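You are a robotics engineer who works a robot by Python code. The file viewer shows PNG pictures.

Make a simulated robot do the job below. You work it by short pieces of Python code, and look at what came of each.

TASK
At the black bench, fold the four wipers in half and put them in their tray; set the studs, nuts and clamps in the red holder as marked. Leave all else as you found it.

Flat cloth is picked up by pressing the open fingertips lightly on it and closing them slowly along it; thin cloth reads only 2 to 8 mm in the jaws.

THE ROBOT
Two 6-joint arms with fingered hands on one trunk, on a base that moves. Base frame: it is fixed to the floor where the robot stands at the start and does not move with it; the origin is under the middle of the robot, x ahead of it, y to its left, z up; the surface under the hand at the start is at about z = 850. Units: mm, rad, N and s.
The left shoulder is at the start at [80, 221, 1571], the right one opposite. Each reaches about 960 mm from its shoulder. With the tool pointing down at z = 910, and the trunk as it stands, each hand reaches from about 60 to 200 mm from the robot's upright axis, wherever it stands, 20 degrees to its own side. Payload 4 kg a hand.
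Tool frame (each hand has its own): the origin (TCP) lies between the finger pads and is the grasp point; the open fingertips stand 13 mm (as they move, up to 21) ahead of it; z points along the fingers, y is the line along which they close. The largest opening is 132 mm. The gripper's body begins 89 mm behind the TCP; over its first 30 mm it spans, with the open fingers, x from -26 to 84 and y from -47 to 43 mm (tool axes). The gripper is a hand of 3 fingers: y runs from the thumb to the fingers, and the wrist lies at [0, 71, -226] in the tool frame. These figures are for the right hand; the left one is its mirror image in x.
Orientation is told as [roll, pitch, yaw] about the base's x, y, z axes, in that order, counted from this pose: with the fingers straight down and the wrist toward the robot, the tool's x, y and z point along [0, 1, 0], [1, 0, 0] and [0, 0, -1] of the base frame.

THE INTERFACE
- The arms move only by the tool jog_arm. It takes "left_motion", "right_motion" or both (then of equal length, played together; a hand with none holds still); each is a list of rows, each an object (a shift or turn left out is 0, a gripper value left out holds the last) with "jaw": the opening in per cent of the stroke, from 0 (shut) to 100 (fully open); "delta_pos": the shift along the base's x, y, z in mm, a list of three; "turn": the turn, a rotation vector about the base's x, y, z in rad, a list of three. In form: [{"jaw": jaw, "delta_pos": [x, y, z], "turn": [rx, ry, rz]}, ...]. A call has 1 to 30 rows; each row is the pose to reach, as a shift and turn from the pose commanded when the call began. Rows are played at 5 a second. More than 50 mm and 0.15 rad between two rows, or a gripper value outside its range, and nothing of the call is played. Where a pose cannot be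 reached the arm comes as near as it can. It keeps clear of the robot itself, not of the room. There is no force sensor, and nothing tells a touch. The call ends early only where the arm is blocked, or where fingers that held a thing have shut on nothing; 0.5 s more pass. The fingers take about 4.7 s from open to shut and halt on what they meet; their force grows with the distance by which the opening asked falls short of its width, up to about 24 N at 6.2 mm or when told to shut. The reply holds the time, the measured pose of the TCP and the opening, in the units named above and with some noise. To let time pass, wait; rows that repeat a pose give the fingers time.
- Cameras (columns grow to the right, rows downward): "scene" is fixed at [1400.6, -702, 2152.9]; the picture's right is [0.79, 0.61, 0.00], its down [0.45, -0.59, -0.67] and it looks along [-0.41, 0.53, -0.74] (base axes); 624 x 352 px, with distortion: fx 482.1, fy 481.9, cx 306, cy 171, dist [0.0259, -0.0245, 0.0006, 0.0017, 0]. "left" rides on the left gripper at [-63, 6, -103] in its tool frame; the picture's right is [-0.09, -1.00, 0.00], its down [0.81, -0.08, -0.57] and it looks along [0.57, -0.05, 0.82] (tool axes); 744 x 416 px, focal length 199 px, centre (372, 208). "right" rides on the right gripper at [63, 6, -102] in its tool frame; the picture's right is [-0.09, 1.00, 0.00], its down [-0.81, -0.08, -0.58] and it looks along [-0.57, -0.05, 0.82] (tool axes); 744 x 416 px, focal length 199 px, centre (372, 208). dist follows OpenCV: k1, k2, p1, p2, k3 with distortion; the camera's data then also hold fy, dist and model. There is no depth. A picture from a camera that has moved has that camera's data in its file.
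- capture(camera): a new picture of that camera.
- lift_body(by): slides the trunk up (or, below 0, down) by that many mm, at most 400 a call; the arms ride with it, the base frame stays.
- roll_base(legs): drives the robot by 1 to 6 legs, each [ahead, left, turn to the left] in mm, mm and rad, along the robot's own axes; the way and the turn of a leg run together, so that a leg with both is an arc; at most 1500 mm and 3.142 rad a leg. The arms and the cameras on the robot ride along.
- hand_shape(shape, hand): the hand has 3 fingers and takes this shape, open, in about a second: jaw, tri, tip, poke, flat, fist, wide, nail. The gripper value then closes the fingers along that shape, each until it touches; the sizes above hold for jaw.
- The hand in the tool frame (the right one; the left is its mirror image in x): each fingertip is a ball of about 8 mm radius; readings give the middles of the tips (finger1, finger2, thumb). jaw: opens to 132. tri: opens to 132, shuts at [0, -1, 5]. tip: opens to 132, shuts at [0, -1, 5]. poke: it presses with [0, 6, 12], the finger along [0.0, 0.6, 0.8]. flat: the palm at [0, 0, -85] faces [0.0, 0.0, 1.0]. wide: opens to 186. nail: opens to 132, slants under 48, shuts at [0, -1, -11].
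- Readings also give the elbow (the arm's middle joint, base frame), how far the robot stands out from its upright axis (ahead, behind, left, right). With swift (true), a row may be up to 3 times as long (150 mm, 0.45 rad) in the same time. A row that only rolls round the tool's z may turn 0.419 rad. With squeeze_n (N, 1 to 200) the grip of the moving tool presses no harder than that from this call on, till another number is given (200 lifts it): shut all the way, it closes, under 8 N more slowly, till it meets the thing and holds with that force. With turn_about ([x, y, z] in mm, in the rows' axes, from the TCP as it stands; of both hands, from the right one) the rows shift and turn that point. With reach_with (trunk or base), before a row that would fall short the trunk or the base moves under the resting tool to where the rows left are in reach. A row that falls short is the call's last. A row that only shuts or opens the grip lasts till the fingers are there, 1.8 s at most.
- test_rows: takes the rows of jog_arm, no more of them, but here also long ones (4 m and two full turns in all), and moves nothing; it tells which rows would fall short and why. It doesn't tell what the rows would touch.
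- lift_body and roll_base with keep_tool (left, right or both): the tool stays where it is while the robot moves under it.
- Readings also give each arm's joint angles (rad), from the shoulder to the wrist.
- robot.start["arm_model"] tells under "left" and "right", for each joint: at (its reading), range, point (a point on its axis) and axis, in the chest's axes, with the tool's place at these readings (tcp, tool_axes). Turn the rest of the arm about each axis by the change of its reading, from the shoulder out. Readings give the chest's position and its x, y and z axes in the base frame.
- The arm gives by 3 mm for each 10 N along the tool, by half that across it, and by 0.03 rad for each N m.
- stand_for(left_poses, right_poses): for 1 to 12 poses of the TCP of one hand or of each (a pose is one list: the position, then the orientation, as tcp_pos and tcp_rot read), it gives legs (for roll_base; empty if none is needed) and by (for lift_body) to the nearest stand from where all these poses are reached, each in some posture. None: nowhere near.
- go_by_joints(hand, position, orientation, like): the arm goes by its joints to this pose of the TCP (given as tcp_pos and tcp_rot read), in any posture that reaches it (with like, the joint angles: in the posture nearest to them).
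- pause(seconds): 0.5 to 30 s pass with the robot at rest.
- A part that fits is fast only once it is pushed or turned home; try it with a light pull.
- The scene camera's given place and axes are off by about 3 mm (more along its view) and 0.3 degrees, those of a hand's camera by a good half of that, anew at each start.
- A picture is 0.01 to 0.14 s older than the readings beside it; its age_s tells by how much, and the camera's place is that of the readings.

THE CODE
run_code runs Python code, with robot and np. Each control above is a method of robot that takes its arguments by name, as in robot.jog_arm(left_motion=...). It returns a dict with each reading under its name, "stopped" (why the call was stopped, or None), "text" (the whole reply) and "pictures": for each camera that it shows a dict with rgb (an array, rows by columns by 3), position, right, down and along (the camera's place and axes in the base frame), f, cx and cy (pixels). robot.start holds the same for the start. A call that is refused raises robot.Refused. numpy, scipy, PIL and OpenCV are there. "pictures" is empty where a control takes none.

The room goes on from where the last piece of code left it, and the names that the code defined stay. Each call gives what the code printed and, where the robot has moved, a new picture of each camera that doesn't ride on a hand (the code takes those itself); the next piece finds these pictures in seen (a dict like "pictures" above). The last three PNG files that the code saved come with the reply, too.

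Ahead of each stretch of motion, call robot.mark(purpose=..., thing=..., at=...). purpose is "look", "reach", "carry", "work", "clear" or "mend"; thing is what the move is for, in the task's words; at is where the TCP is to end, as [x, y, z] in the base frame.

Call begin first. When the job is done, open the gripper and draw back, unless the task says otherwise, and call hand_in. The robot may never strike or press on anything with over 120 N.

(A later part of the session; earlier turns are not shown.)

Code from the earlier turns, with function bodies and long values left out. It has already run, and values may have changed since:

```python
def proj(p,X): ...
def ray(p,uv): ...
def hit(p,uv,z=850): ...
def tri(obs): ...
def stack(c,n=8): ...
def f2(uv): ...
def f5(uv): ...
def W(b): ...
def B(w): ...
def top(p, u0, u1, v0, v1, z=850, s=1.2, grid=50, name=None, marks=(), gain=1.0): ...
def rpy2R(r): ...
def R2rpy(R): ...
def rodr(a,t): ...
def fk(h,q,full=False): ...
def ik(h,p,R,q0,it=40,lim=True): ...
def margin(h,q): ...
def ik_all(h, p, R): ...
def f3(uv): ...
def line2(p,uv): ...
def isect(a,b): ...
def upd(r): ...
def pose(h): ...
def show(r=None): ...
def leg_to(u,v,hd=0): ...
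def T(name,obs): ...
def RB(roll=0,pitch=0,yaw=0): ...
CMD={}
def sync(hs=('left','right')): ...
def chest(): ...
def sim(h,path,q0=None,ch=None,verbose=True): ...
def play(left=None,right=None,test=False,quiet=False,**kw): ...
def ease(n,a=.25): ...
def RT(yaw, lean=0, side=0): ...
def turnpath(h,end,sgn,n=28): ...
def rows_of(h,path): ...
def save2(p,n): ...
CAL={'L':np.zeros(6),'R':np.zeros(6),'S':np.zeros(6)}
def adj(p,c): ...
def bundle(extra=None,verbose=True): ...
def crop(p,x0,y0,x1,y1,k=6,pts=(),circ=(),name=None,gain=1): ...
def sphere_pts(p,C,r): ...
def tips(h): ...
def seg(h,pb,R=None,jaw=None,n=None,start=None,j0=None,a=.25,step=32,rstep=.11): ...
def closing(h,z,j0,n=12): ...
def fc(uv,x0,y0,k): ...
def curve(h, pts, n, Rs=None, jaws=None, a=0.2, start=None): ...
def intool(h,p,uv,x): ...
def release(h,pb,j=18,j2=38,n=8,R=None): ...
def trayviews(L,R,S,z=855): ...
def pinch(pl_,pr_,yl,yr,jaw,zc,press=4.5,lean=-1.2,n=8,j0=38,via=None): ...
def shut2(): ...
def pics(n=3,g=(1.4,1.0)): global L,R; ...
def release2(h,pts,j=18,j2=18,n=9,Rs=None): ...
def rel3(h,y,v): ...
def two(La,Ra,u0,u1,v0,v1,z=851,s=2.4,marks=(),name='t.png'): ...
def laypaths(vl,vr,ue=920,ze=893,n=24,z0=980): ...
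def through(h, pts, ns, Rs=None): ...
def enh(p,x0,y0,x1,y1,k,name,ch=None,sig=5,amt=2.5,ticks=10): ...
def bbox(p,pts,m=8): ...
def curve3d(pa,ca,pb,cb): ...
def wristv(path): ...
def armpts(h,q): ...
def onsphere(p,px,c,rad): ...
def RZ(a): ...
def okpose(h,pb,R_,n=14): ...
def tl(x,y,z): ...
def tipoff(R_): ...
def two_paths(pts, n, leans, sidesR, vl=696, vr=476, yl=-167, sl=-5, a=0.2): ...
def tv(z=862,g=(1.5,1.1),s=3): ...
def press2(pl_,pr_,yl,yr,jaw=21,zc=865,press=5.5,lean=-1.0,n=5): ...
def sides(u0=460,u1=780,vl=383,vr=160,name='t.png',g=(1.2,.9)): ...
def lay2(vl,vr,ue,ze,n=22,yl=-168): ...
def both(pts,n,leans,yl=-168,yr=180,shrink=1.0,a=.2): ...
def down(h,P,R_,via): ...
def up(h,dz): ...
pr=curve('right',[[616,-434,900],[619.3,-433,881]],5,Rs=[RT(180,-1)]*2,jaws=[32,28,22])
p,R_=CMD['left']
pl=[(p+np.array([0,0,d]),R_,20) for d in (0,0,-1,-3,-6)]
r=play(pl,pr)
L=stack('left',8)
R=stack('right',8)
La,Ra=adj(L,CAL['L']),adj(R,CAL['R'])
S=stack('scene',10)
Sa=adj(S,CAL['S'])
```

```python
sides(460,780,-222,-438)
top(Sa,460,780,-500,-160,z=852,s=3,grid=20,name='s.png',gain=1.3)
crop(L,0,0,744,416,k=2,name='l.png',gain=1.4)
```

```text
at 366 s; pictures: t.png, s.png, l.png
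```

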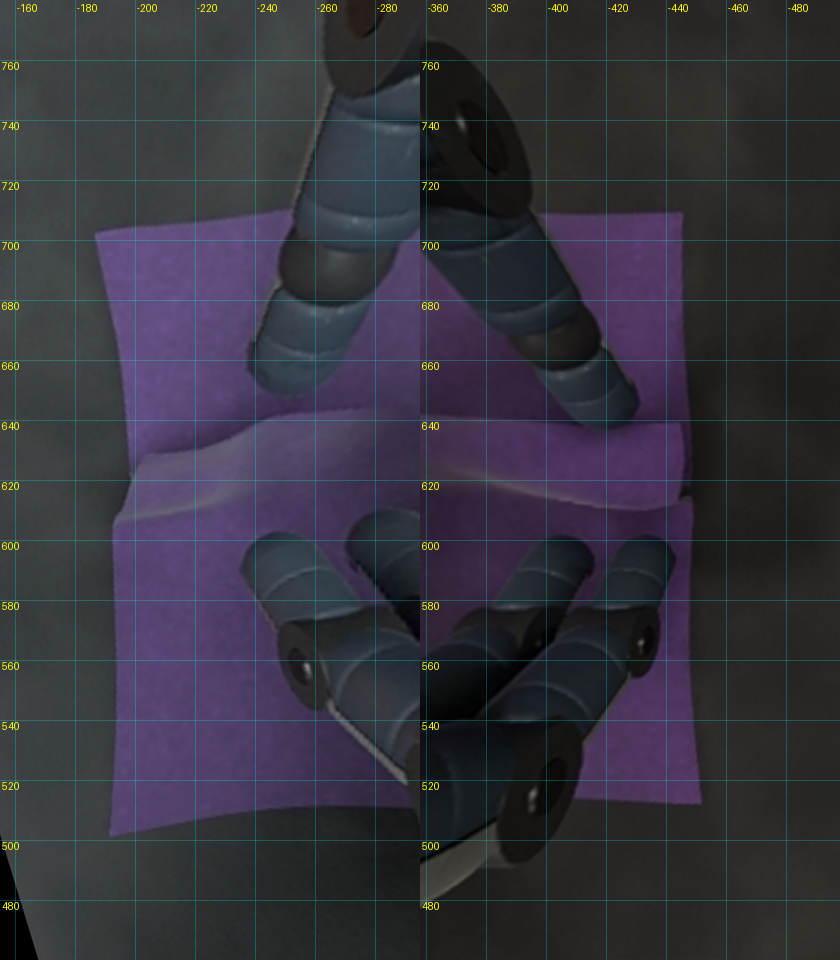

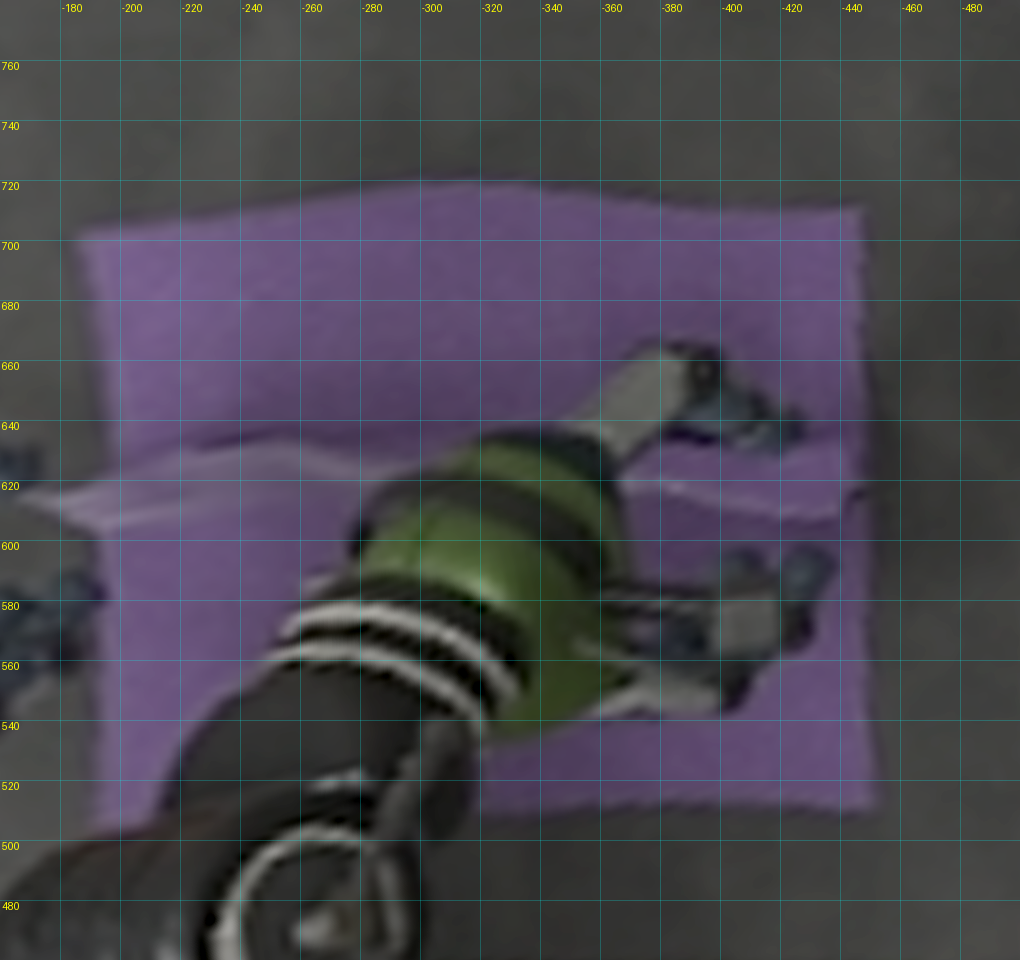

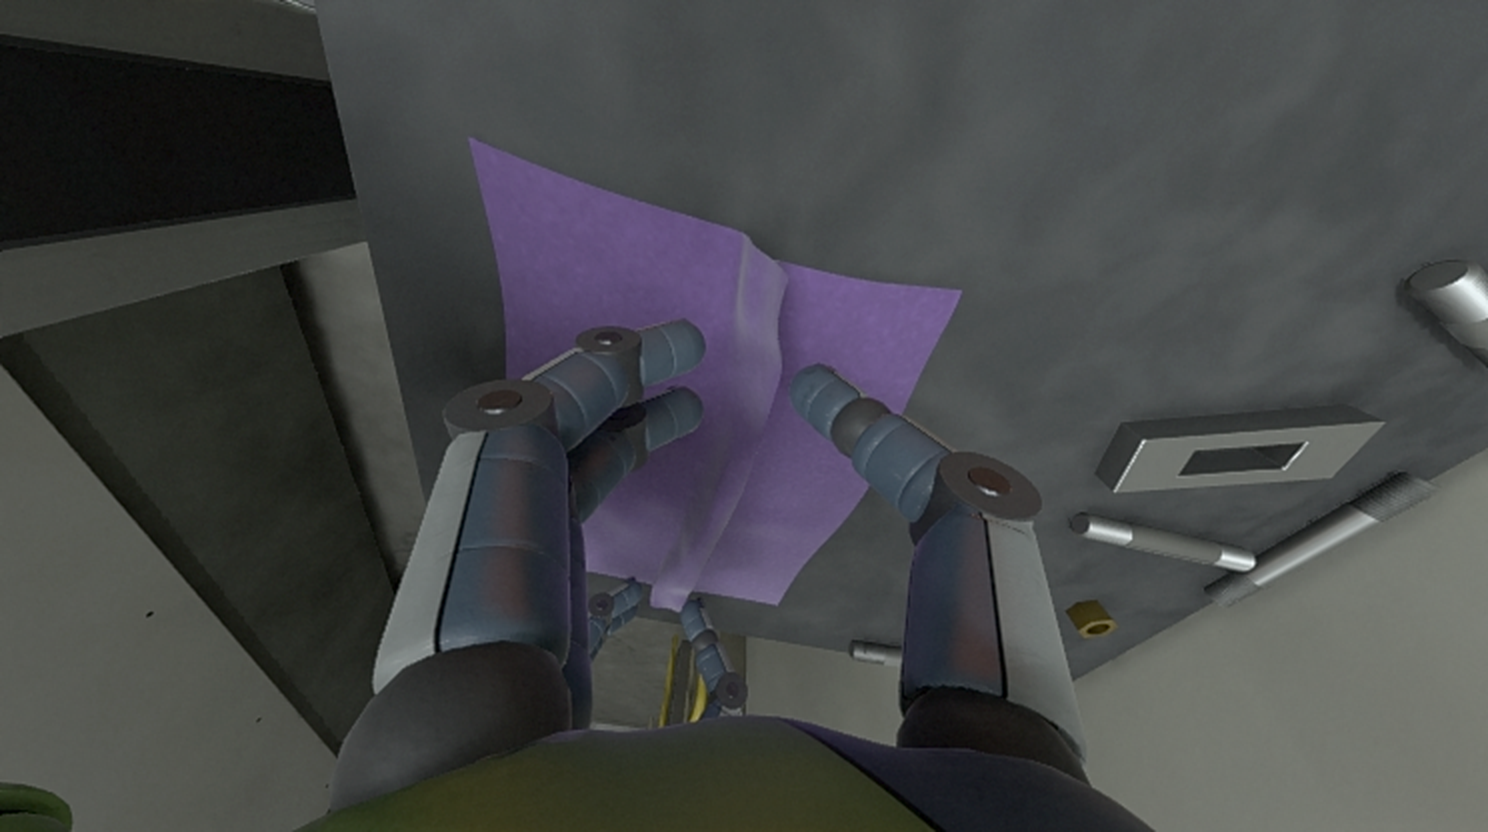

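```python
robot.mark(purpose='mend',thing='purple wiper',at=W([613,-425,863]).tolist())
RL_,RR_=RT(-168,4),RT(180,1.5)
pl=through('left',[[612,-220,890],[611,-219,869],[611,-219,864]],[3,3,2],Rs=[RL_]*3)
pr=through('right',[[619,-428,880],[619,-425,869],[619,-425,863]],[3,3,2],Rs=[RR_]*3)
pl=[(p,R_,35) for p,R_,j in pl];pr=[(p,R_,35) for p,R_,j in pr]
for s in np.linspace(0,1,7)[1:]:
    j=35+(11-35)*s
    pl.append((W([611+2*s,-219,864-.5*s]),RL_,j)); pr.append((W([619-6*s,-425,863]),RR_,j))
sim('left',pl);sim('right',pr)
r=play(pl,pr); print(r['left_fingertips'],r['right_fingertips'])
L=stack('left',8);R=stack('right',8)
enh(L,290,110,450,370,4,'l.png');enh(R,300,110,440,370,4,'r.png')
La,Ra=adj(L,CAL['L']),adj(R,CAL['R']); sides(460,780,-222,-438)
```

```text
left err 0.0001 maxstep 0.07 margins [1.41, 0.98, 0.43, 2.4, 0.55, 0.44] end [-0.46, -0.16, 2.05, -0.46, -1.27, -2.47] min|j6| 1.27
right err 0.0001 maxstep 0.02 margins [1.5, 0.98, 0.47, 2.61, 0.71, 0.18] end [-0.37, -0.17, 2.07, -0.26, -1.22, -2.77] min|j6| 1.22
t 370.4 stopped None
  left [ 613.3 -219.3  863.1] rpy [   0.9    3.9 -167.7] open 15.0 q [-0.47, -0.17, 2.06, -0.47, -1.27, -2.46]
  right [ 613.3 -425.2  863. ] rpy [ -0.1   1.5 179.8] open 11.6 q [-0.37, -0.18, 2.08, -0.26, -1.22, -2.77]
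  base [ 169.5 -312.5] hd -0.07 chest [ 171.7 -314.2 1388.6]
[[-12.3, 7.5, 1.5], [12.1, 7.8, 2.0], [0.1, -6.7, -1.4]] [[11.7, 9.9, 4.5], [-11.7, 9.4, 4.0], [-0.1, -11.4, 2.1]]
at 371 s; pictures: scene, l.png, r.png, t.png
```

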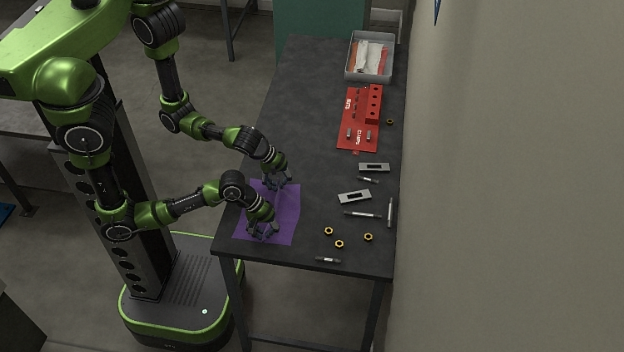

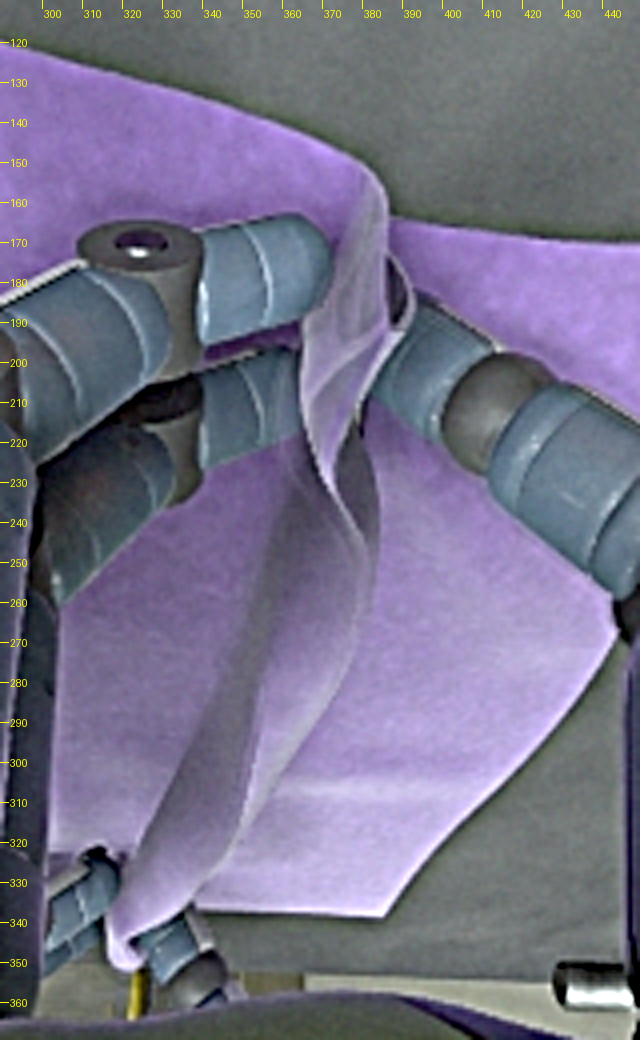

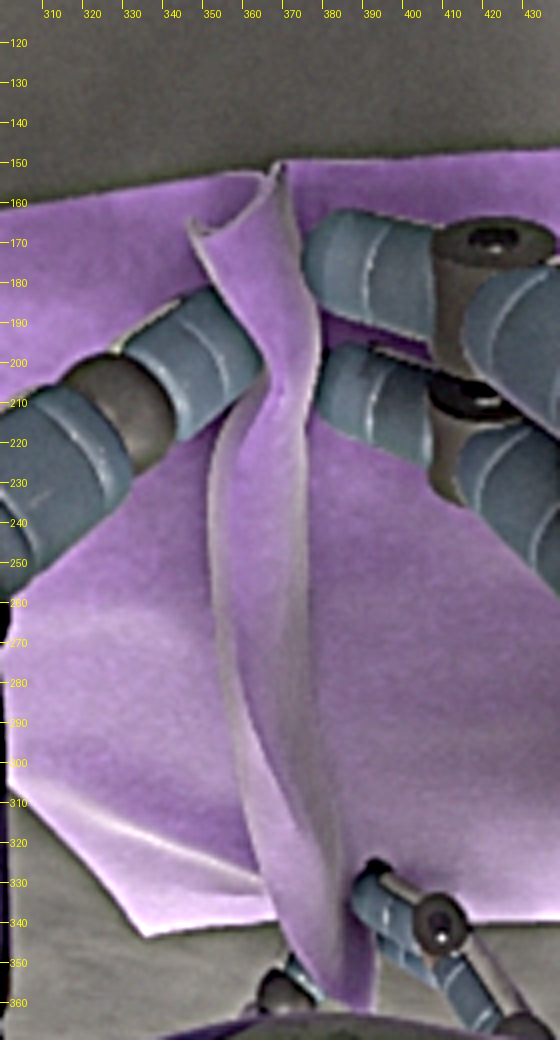

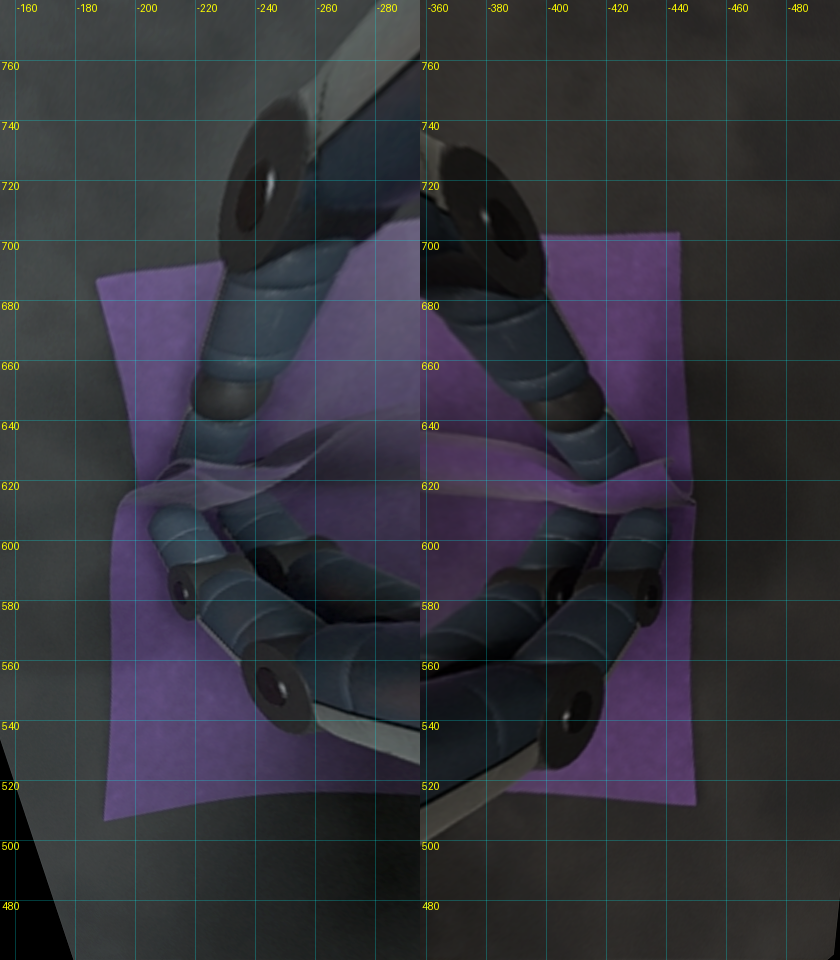

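```python
robot.mark(purpose='mend',thing='purple wiper',at=W([595,-425,864]).tolist())
RL_,RR_=RT(-168,4),RT(180,4)
def plan(u0,v,uo,jo,u1,R_):
    a=[]
    for s,z in zip([0,.2,.45,.7,.9,1,1],[868,871,872,872,870,866,863.5]):
        a.append((W([u0+(uo-u0)*s,v,z]),R_,12+(jo-12)*min(1,s+.15)))
    for s in [.1,.3,.5,.7,.9,1]:
        a.append((W([uo+(u1-uo)*s,v,863.3]),R_,jo+(11.5-jo)*s))
    return a
pl=plan(613.3,-219,591.5,32,577.5,RL_); pr=plan(613.3,-425,603,22,595.5,RR_)
sim('left',pl);sim('right',pr)
r=play(pl,pr,squeeze_n=4); print(r['left_fingertips'],r['right_fingertips'])
L=stack('left',8);R=stack('right',8)
enh(L,290,110,450,370,4,'l.png');enh(R,300,110,440,370,4,'r.png')
La,Ra=adj(L,CAL['L']),adj(R,CAL['R']); sides(460,780,-222,-438)
```

```text
left err 0.0001 maxstep 0.02 margins [1.35, 0.9, 0.44, 2.37, 0.71, 0.53] end [-0.51, -0.25, 2.13, -0.49, -1.28, -2.42] min|j6| 1.28
right err 0.0001 maxstep 0.04 margins [1.47, 0.91, 0.45, 2.56, 0.81, 0.25] end [-0.4, -0.24, 2.12, -0.3, -1.17, -2.73] min|j6| 1.17
t 374.4 stopped None
  left [ 578.2 -219.7  865.1] rpy [   1.     4.  -167.7] open 24.8 q [-0.52, -0.25, 2.14, -0.5, -1.29, -2.4]
  right [ 595.3 -425.2  864.2] rpy [  0.    4.2 179.8] open 21.4 q [-0.41, -0.25, 2.13, -0.3, -1.17, -2.72]
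  base [ 169.6 -312.5] hd -0.07 chest [ 171.  -314.3 1388.7]
[[-12.2, 17.0, 4.0], [11.3, 18.0, 4.6], [-0.8, -19.0, 3.0]] [[12.0, 16.7, 4.6], [-12.1, 16.7, 4.2], [0.2, -16.8, 2.9]]
at 375 s; pictures: scene, l.png, r.png, t.png
```

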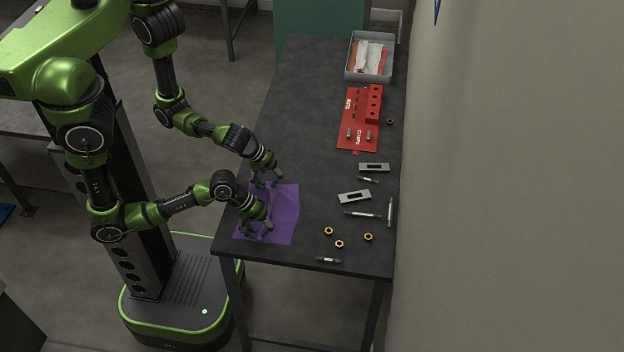

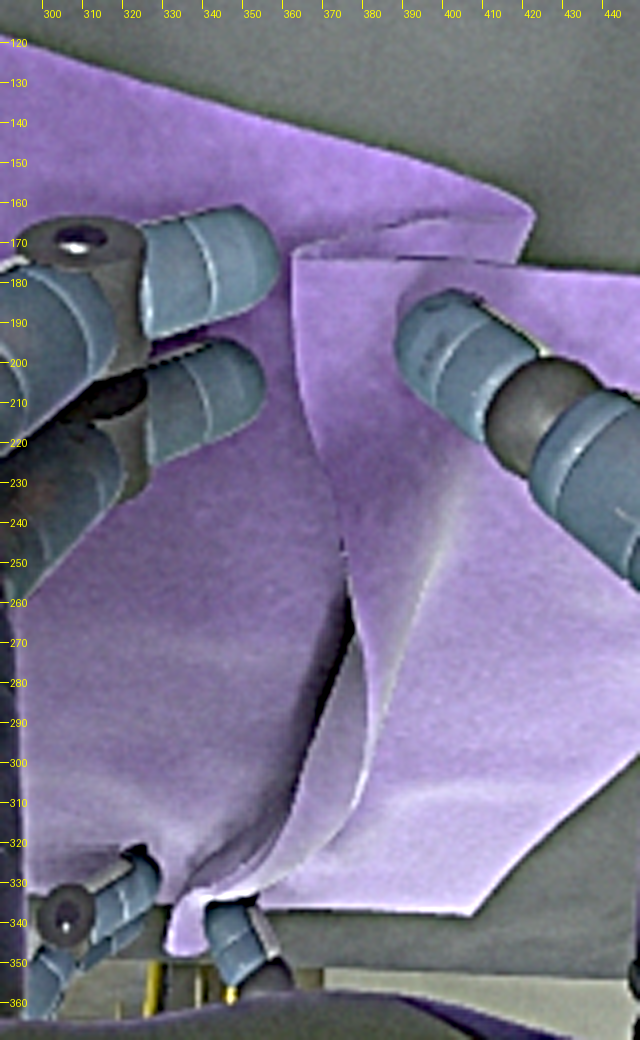

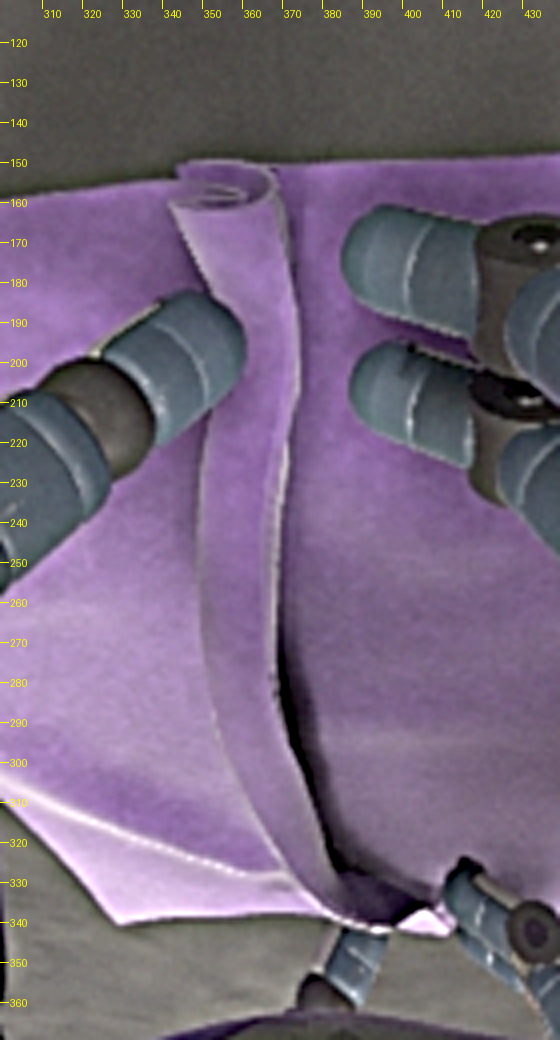

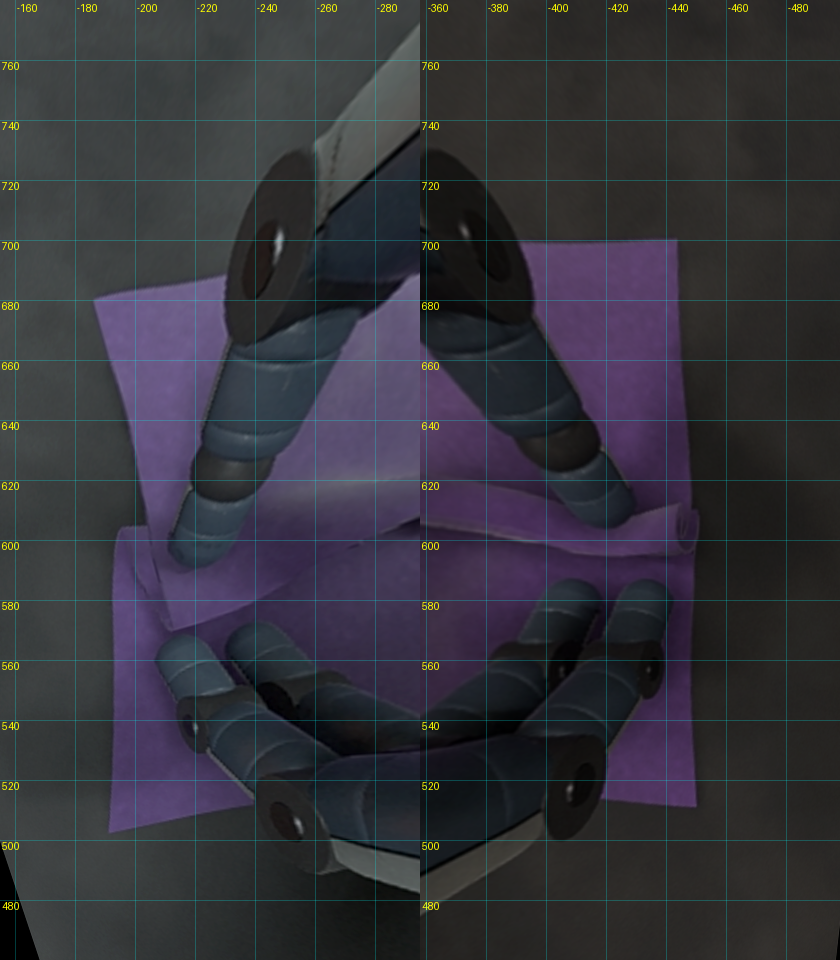

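```python
enh(R,325,135,395,200,14,'r.png',sig=3);enh(L,340,140,440,220,11,'l.png',sig=3)
S=stack('scene',10); Sa=adj(S,CAL['S'])
enh(S,225,160,320,255,10,'s.png')
```

```text
at 375 s; pictures: r.png, l.png, s.png
```

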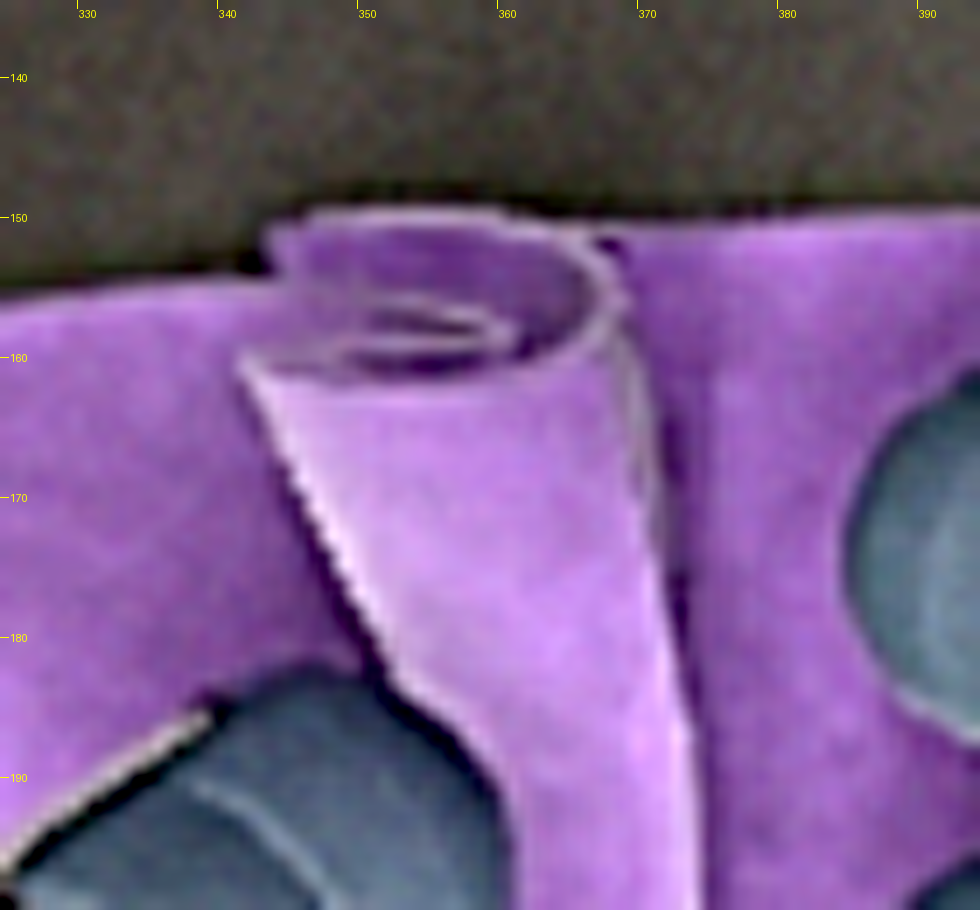

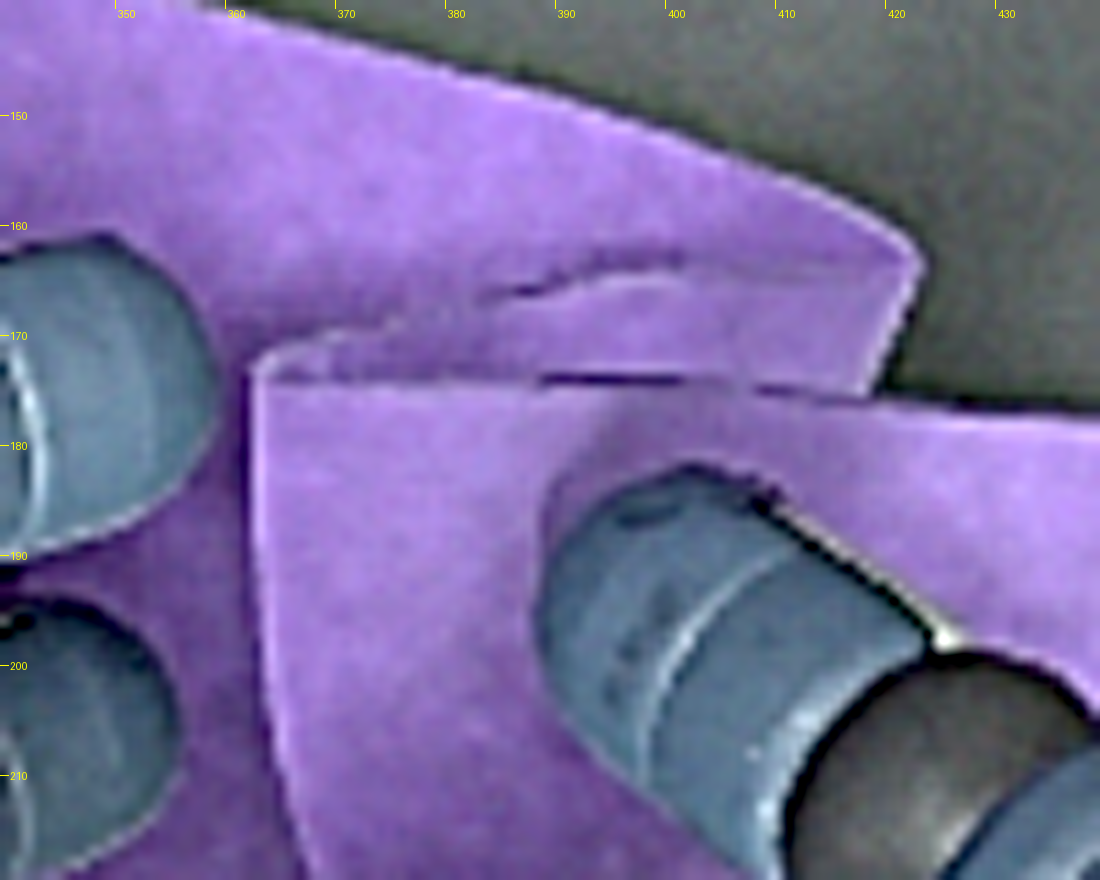

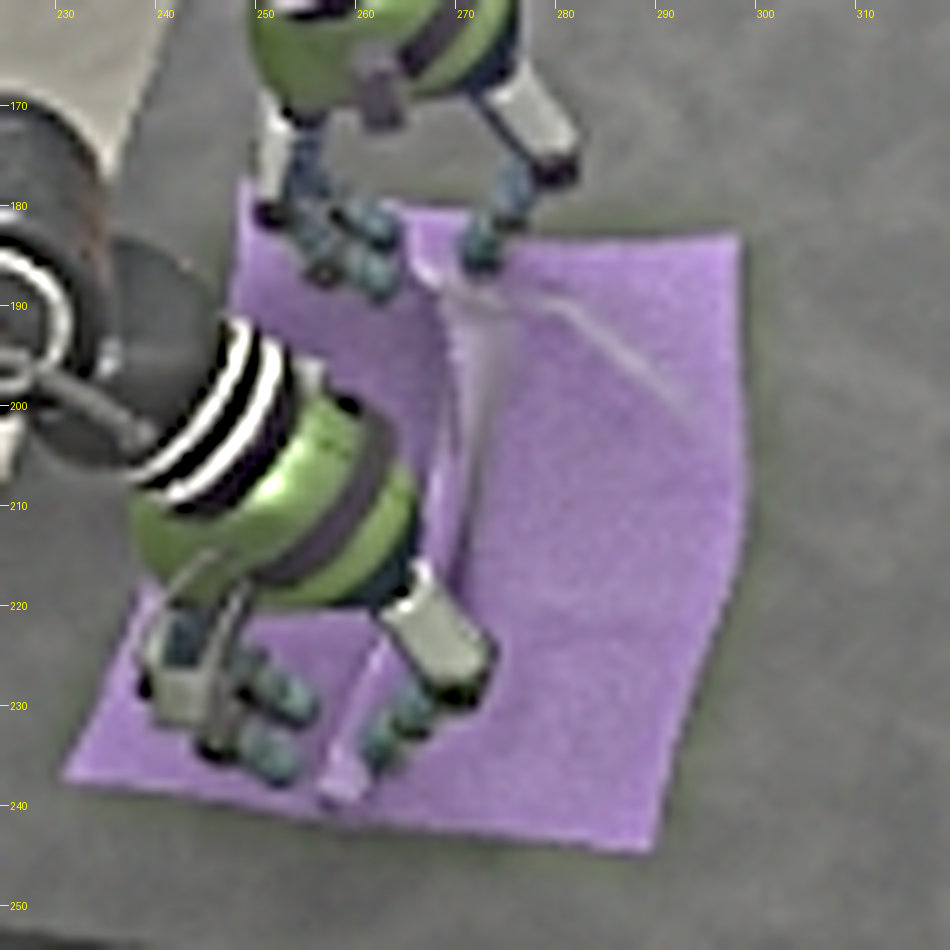

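```python
robot.mark(purpose='mend',thing='purple wiper',at=W([617,-425,862]).tolist())
def plan(P0,yaw,d0,d1,d2):
    R_=RT(yaw,-1.2); ax=-B(RT(yaw)[:,1]); ax[2]=0   # toward the thumb
    f=np.array([*P0,0.])-ax*d0/2; a=[]
    R0=RT(yaw,4)
    for s,z,l in zip([0,.15,.45,.75,1,1,1,1],[871,876,877,875,871,866,863,862],[3.3,2.3,1,0,-1,-1.2,-1.2,-1.2]):
        d=d0+(d1-d0)*s; a.append((W(f+ax*d/2+[0,0,z]),RT(yaw,l),(d0+(d1-d0)*min(1,s+.1)-16.5)/1.32))
    for s in [.15,.35,.55,.75,.9,1]:
        d=d1+(d2-d1)*s; a.append((W(f+ax*d/2+[0,0,862]),R_,(d-16.5)/1.32))
    return a
pl=plan([578,-219],-168,36,66,95); pr=plan([595.5,-425],180,33.5,55.5,78)
sim('left',pl);sim('right',pr); print(B(pl[-1][0]),B(pr[-1][0]))
r=play(pl,pr,squeeze_n=12); print(r['left_fingertips'],r['right_fingertips'])
L=stack('left',8);R=stack('right',8)
enh(L,290,110,450,370,4,'l.png');enh(R,300,110,440,370,4,'r.png')
La,Ra=adj(L,CAL['L']),adj(R,CAL['R']); sides(460,780,-222,-438)
```

```text
left err 0.0001 maxstep 0.04 margins [1.36, 0.92, 0.42, 2.39, 0.63, 0.47] end [-0.42, -0.13, 2.03, -0.39, -1.35, -2.53] min|j6| 1.32
right err 0.0000 maxstep 0.04 margins [1.47, 0.93, 0.43, 2.58, 0.72, 0.21] end [-0.35, -0.13, 2.03, -0.23, -1.27, -2.8] min|j6| 1.21
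[ 606.9 -212.9  862. ] [ 617.7 -425.   862. ]
t 378.0 stopped None
  left [ 609.7 -212.9  864.8] rpy [  -0.1   -0.7 -168. ] open 66.3 q [-0.43, -0.14, 2.05, -0.4, -1.35, -2.53]
  right [ 618.9 -424.1  863.9] rpy [ -0.2  -0.8 179.8] open 55.4 q [-0.35, -0.14, 2.05, -0.23, -1.26, -2.79]
  base [ 169.8 -312.4] hd -0.07 chest [ 172.1 -314.2 1388.7]
[[-12.6, 38.9, 5.2], [11.3, 37.4, 5.0], [-0.3, -46.1, 4.2]] [[12.1, 33.4, 5.3], [-12.2, 32.5, 4.4], [0.4, -38.8, 3.1]]
at 379 s; pictures: scene, l.png, r.png, t.png
```

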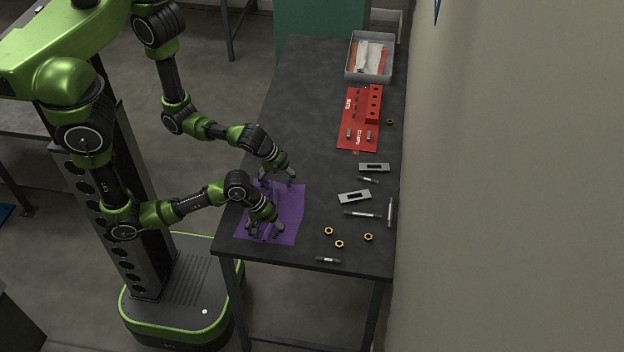

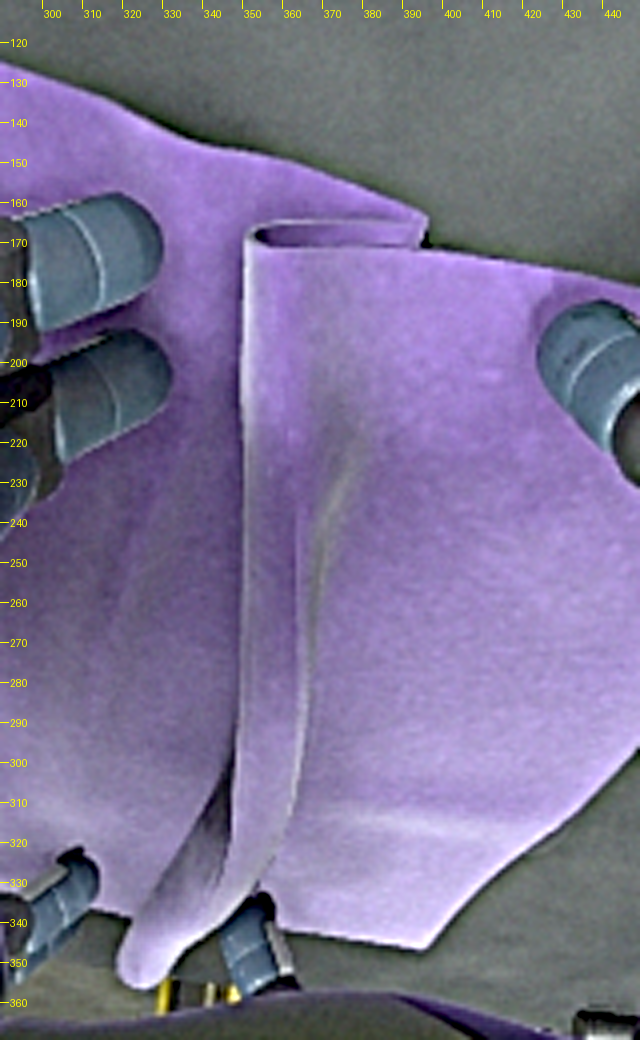

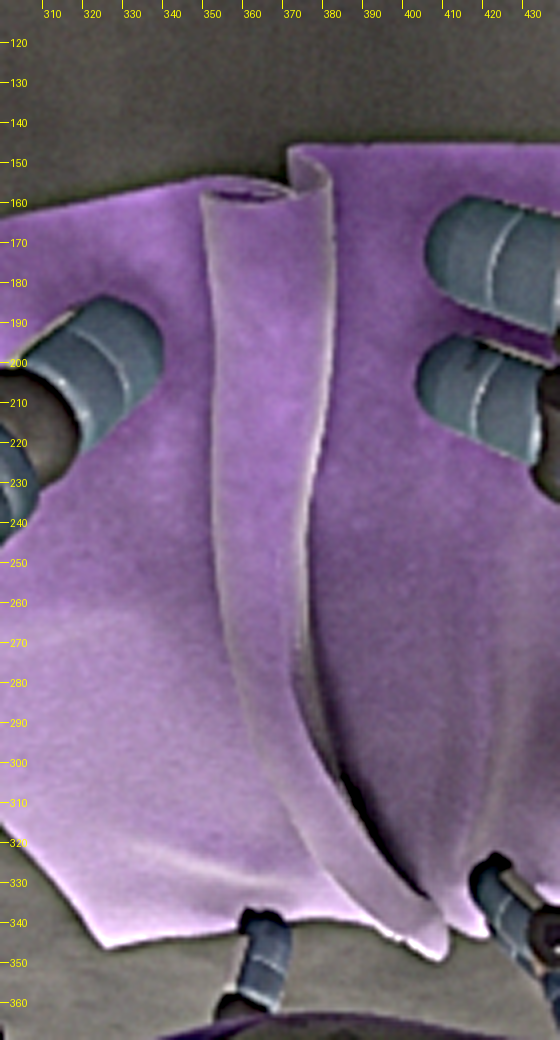

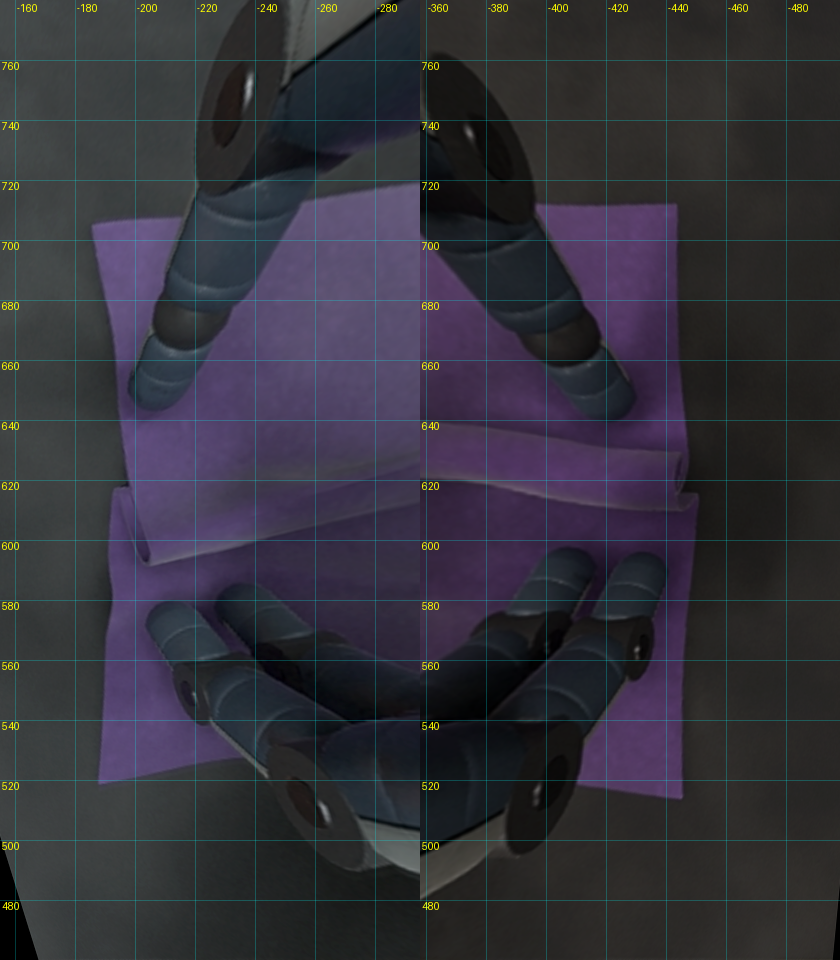

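```python
enh(R,370,300,450,365,13,'r.png',sig=3);enh(L,300,305,380,365,13,'l.png',sig=3)
T('left nose',[(La,(350.5,168)),(Ra,(411,347))])
T('right crest',[(La,(337,347)),(Ra,(350,158))])
T('right near',[(La,(319,351)),(Ra,(382,155))])
```

```text
left nose [ 591.  -199.1  863.2] [[0.2, 0.1], [0.1, -0.0]]
right crest [ 630.8 -447.4  859. ] [[-2.1, -0.6], [-4.9, 1.2]]
right near [ 611.1 -450.   865.5] [[-0.7, -0.1], [-1.7, 0.3]]
at 379 s; pictures: r.png, l.png
```

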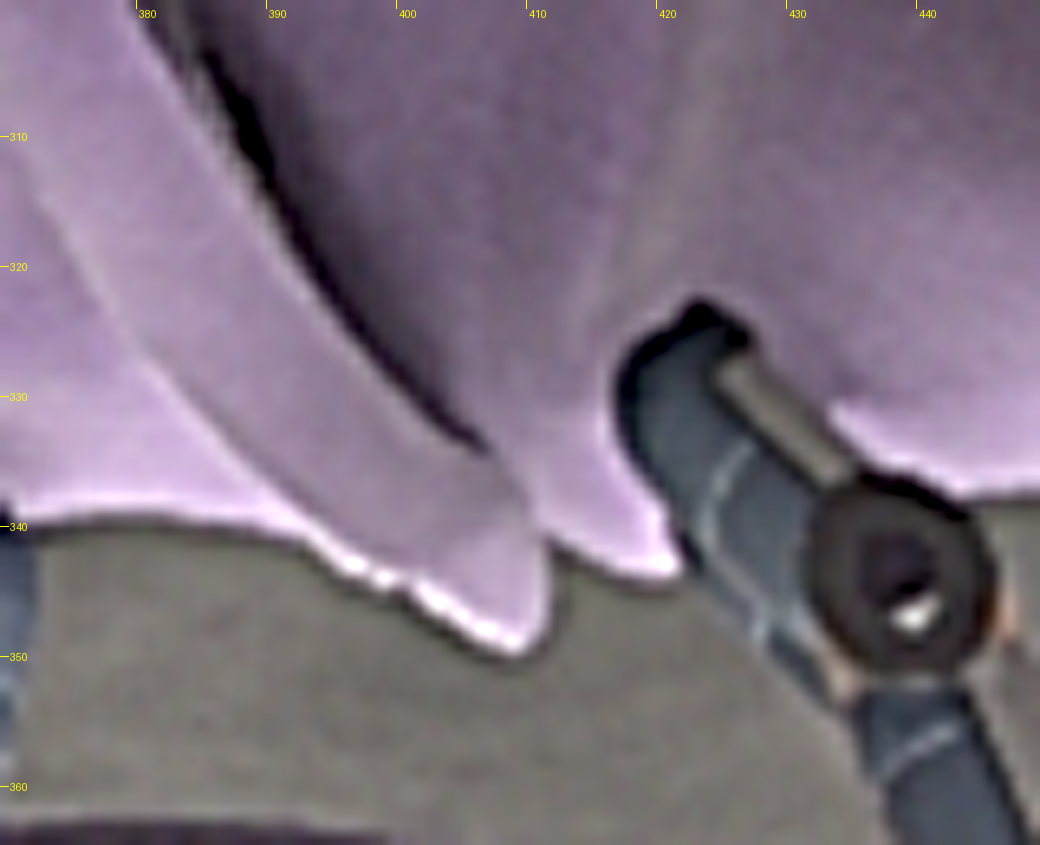

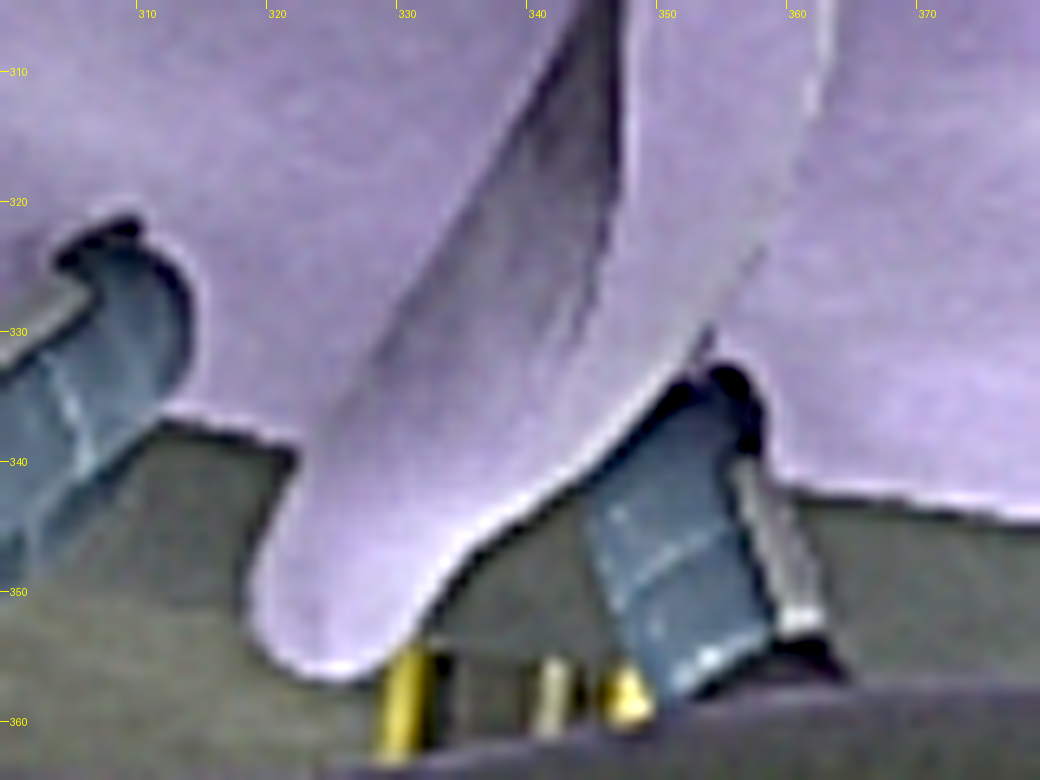

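```python
robot.mark(purpose='mend',thing='purple wiper',at=W([617,-425,865]).tolist())
n=10; pl=[];pr=[]
for i in range(1,n+1):
    s=i/n
    pl.append((W([np.interp(s,[0,.4,1],[608.5,616.5,618.5]),np.interp(s,[0,1],[-213,-217]),np.interp(s,[0,.2,.4,1],[862,864.5,865,864.5])]),RT(-168,np.interp(s,[0,.25],[-1.2,4])),np.interp(s,[0,1],[50,12])))
    pr.append((W([np.interp(s,[0,1],[618.5,617]),-424.5,np.interp(s,[0,.2,1],[863,866.3,865.3])]),RT(180,np.interp(s,[0,.25],[-1.2,1.5])),np.interp(s,[0,1],[42,12])))
r=play(pl,pr,squeeze_n=9); print(r['left_fingertips'],r['right_fingertips'])
L=stack('left',8);R=stack('right',8)
enh(L,290,110,450,370,4,'l.png');enh(R,300,110,440,370,4,'r.png')
La,Ra=adj(L,CAL['L']),adj(R,CAL['R']); sides(460,780,-222,-438)
```

```text
t 385.4 stopped None
  left [ 619.  -217.4  865.6] rpy [   0.8    3.8 -168.1] open 13.3 q [-0.45, -0.16, 2.05, -0.45, -1.27, -2.48]
  right [ 617.5 -425.1  865.2] rpy [ -0.1   1.5 179.8] open 10.5 q [-0.36, -0.17, 2.07, -0.25, -1.23, -2.77]
  base [ 169.6 -312.5] hd -0.07 chest [ 171.4 -314.4 1388.7]
[[-11.6, 17.2, 4.0], [11.8, 7.2, 2.3], [0.2, -9.8, 1.8]] [[11.9, 13.3, 4.8], [-13.2, 14.2, 5.2], [-0.5, -13.9, 3.4]]
at 386 s; pictures: scene, l.png, r.png, t.png
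```

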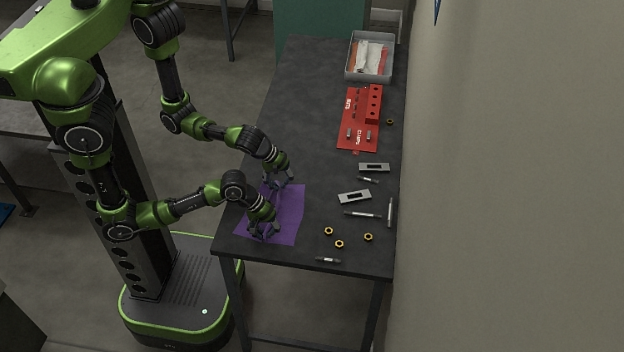

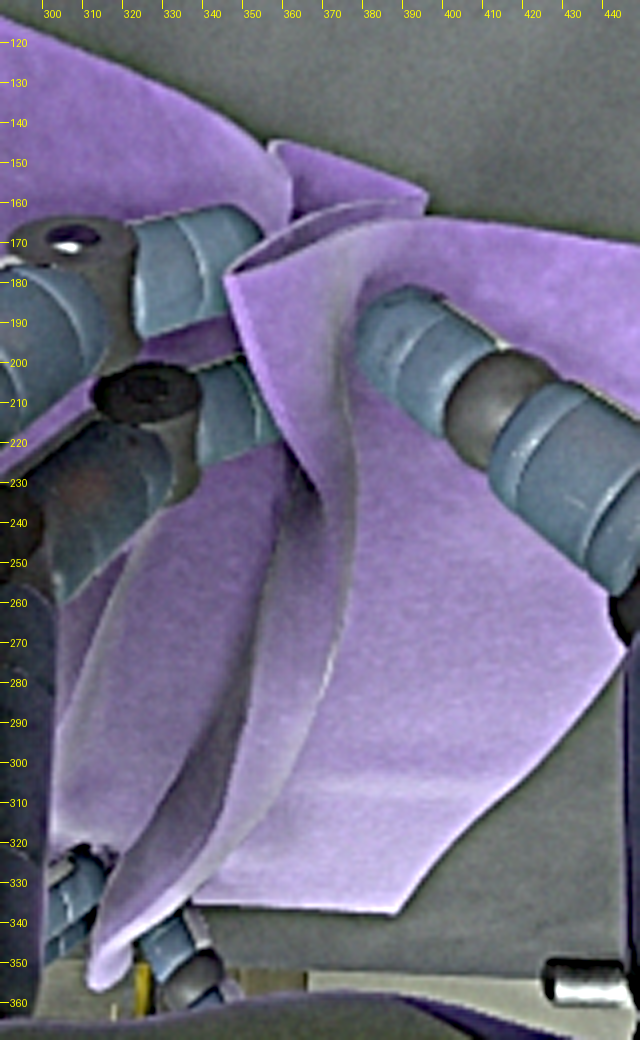

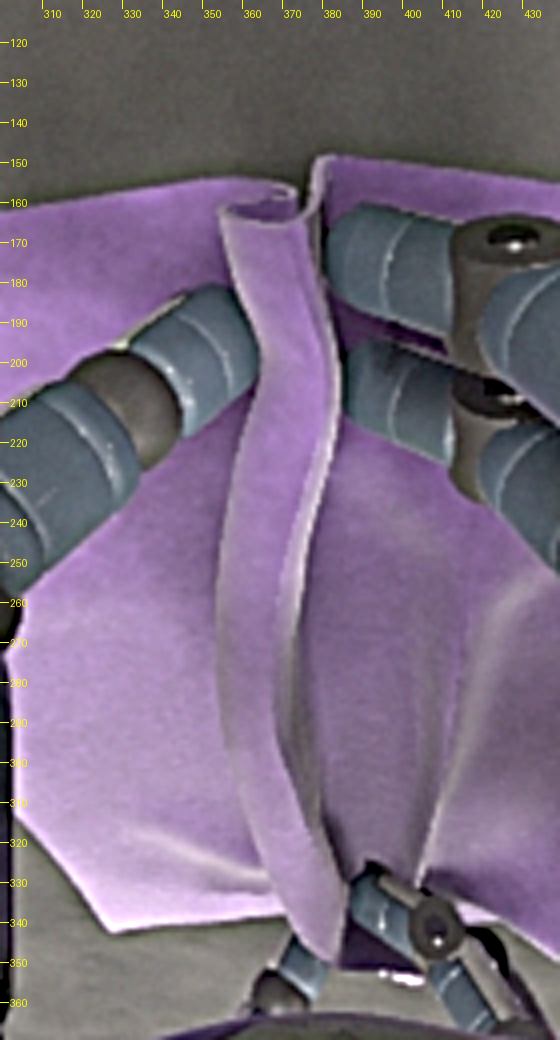

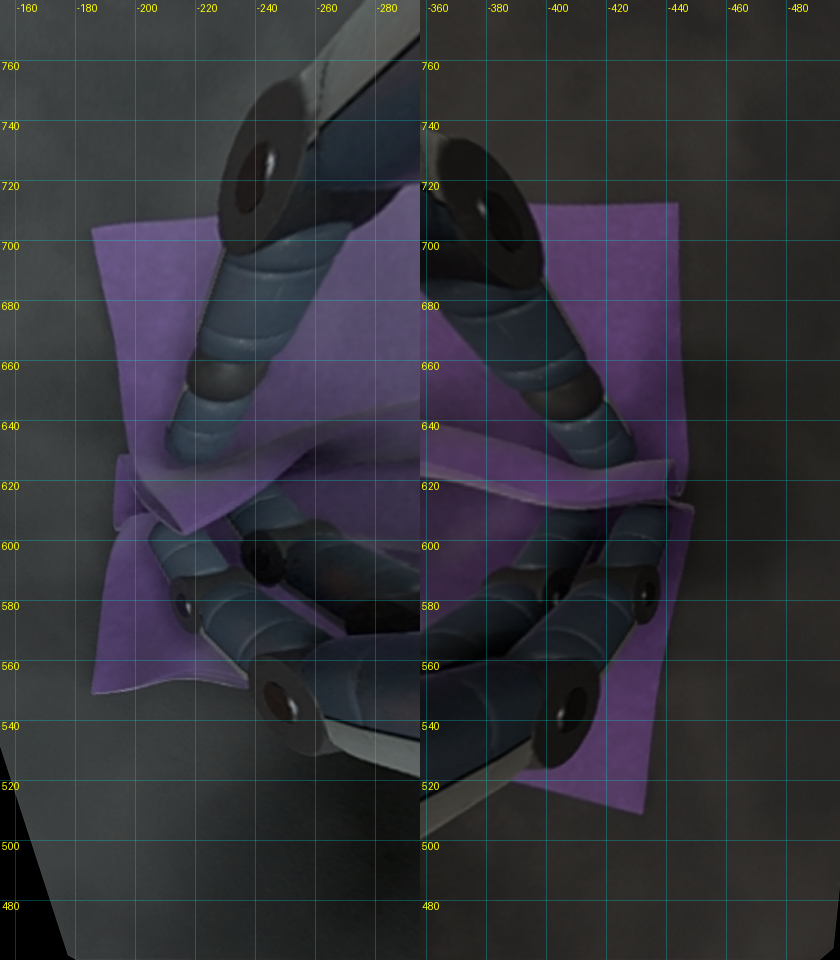

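```python
enh(R,360,310,460,370,11,'r.png',sig=3);enh(L,320,125,420,215,11,'l.png',sig=3)
S=stack('scene',10); Sa=adj(S,CAL['S'])
enh(S,225,160,320,255,10,'s.png')
def onv(p,uv,v):
    d=B(ray(p,uv));o=B(p['position']); return (o+d*(v-o[1])/d[1]).round(1)
for q in [(346,177),(360,170),(378,165),(397,158),(357,146),(362,155)]:
    print(q,[B(hit(La,q,z)).round(0).tolist() for z in (852,865,880)])
T('nose',[(La,(346,177)),(Ra,(403,355))])
```

```text
(346, 177) [[602.0, -215.0, 852.0], [601.0, -209.0, 865.0], [599.0, -201.0, 880.0]]
(360, 170) [[609.0, -208.0, 852.0], [607.0, -202.0, 865.0], [605.0, -196.0, 880.0]]
(378, 165) [[619.0, -202.0, 852.0], [616.0, -197.0, 865.0], [612.0, -191.0, 880.0]]
(397, 158) [[628.0, -195.0, 852.0], [624.0, -190.0, 865.0], [620.0, -185.0, 880.0]]
(357, 146) [[603.0, -194.0, 852.0], [602.0, -190.0, 865.0], [601.0, -185.0, 880.0]]
(362, 155) [[607.0, -199.0, 852.0], [606.0, -194.0, 865.0], [604.0, -188.0, 880.0]]
nose [ 600.6 -204.5  873.2] [[1.2, 0.3], [0.5, -0.0]]
at 386 s; pictures: r.png, l.png, s.png
```

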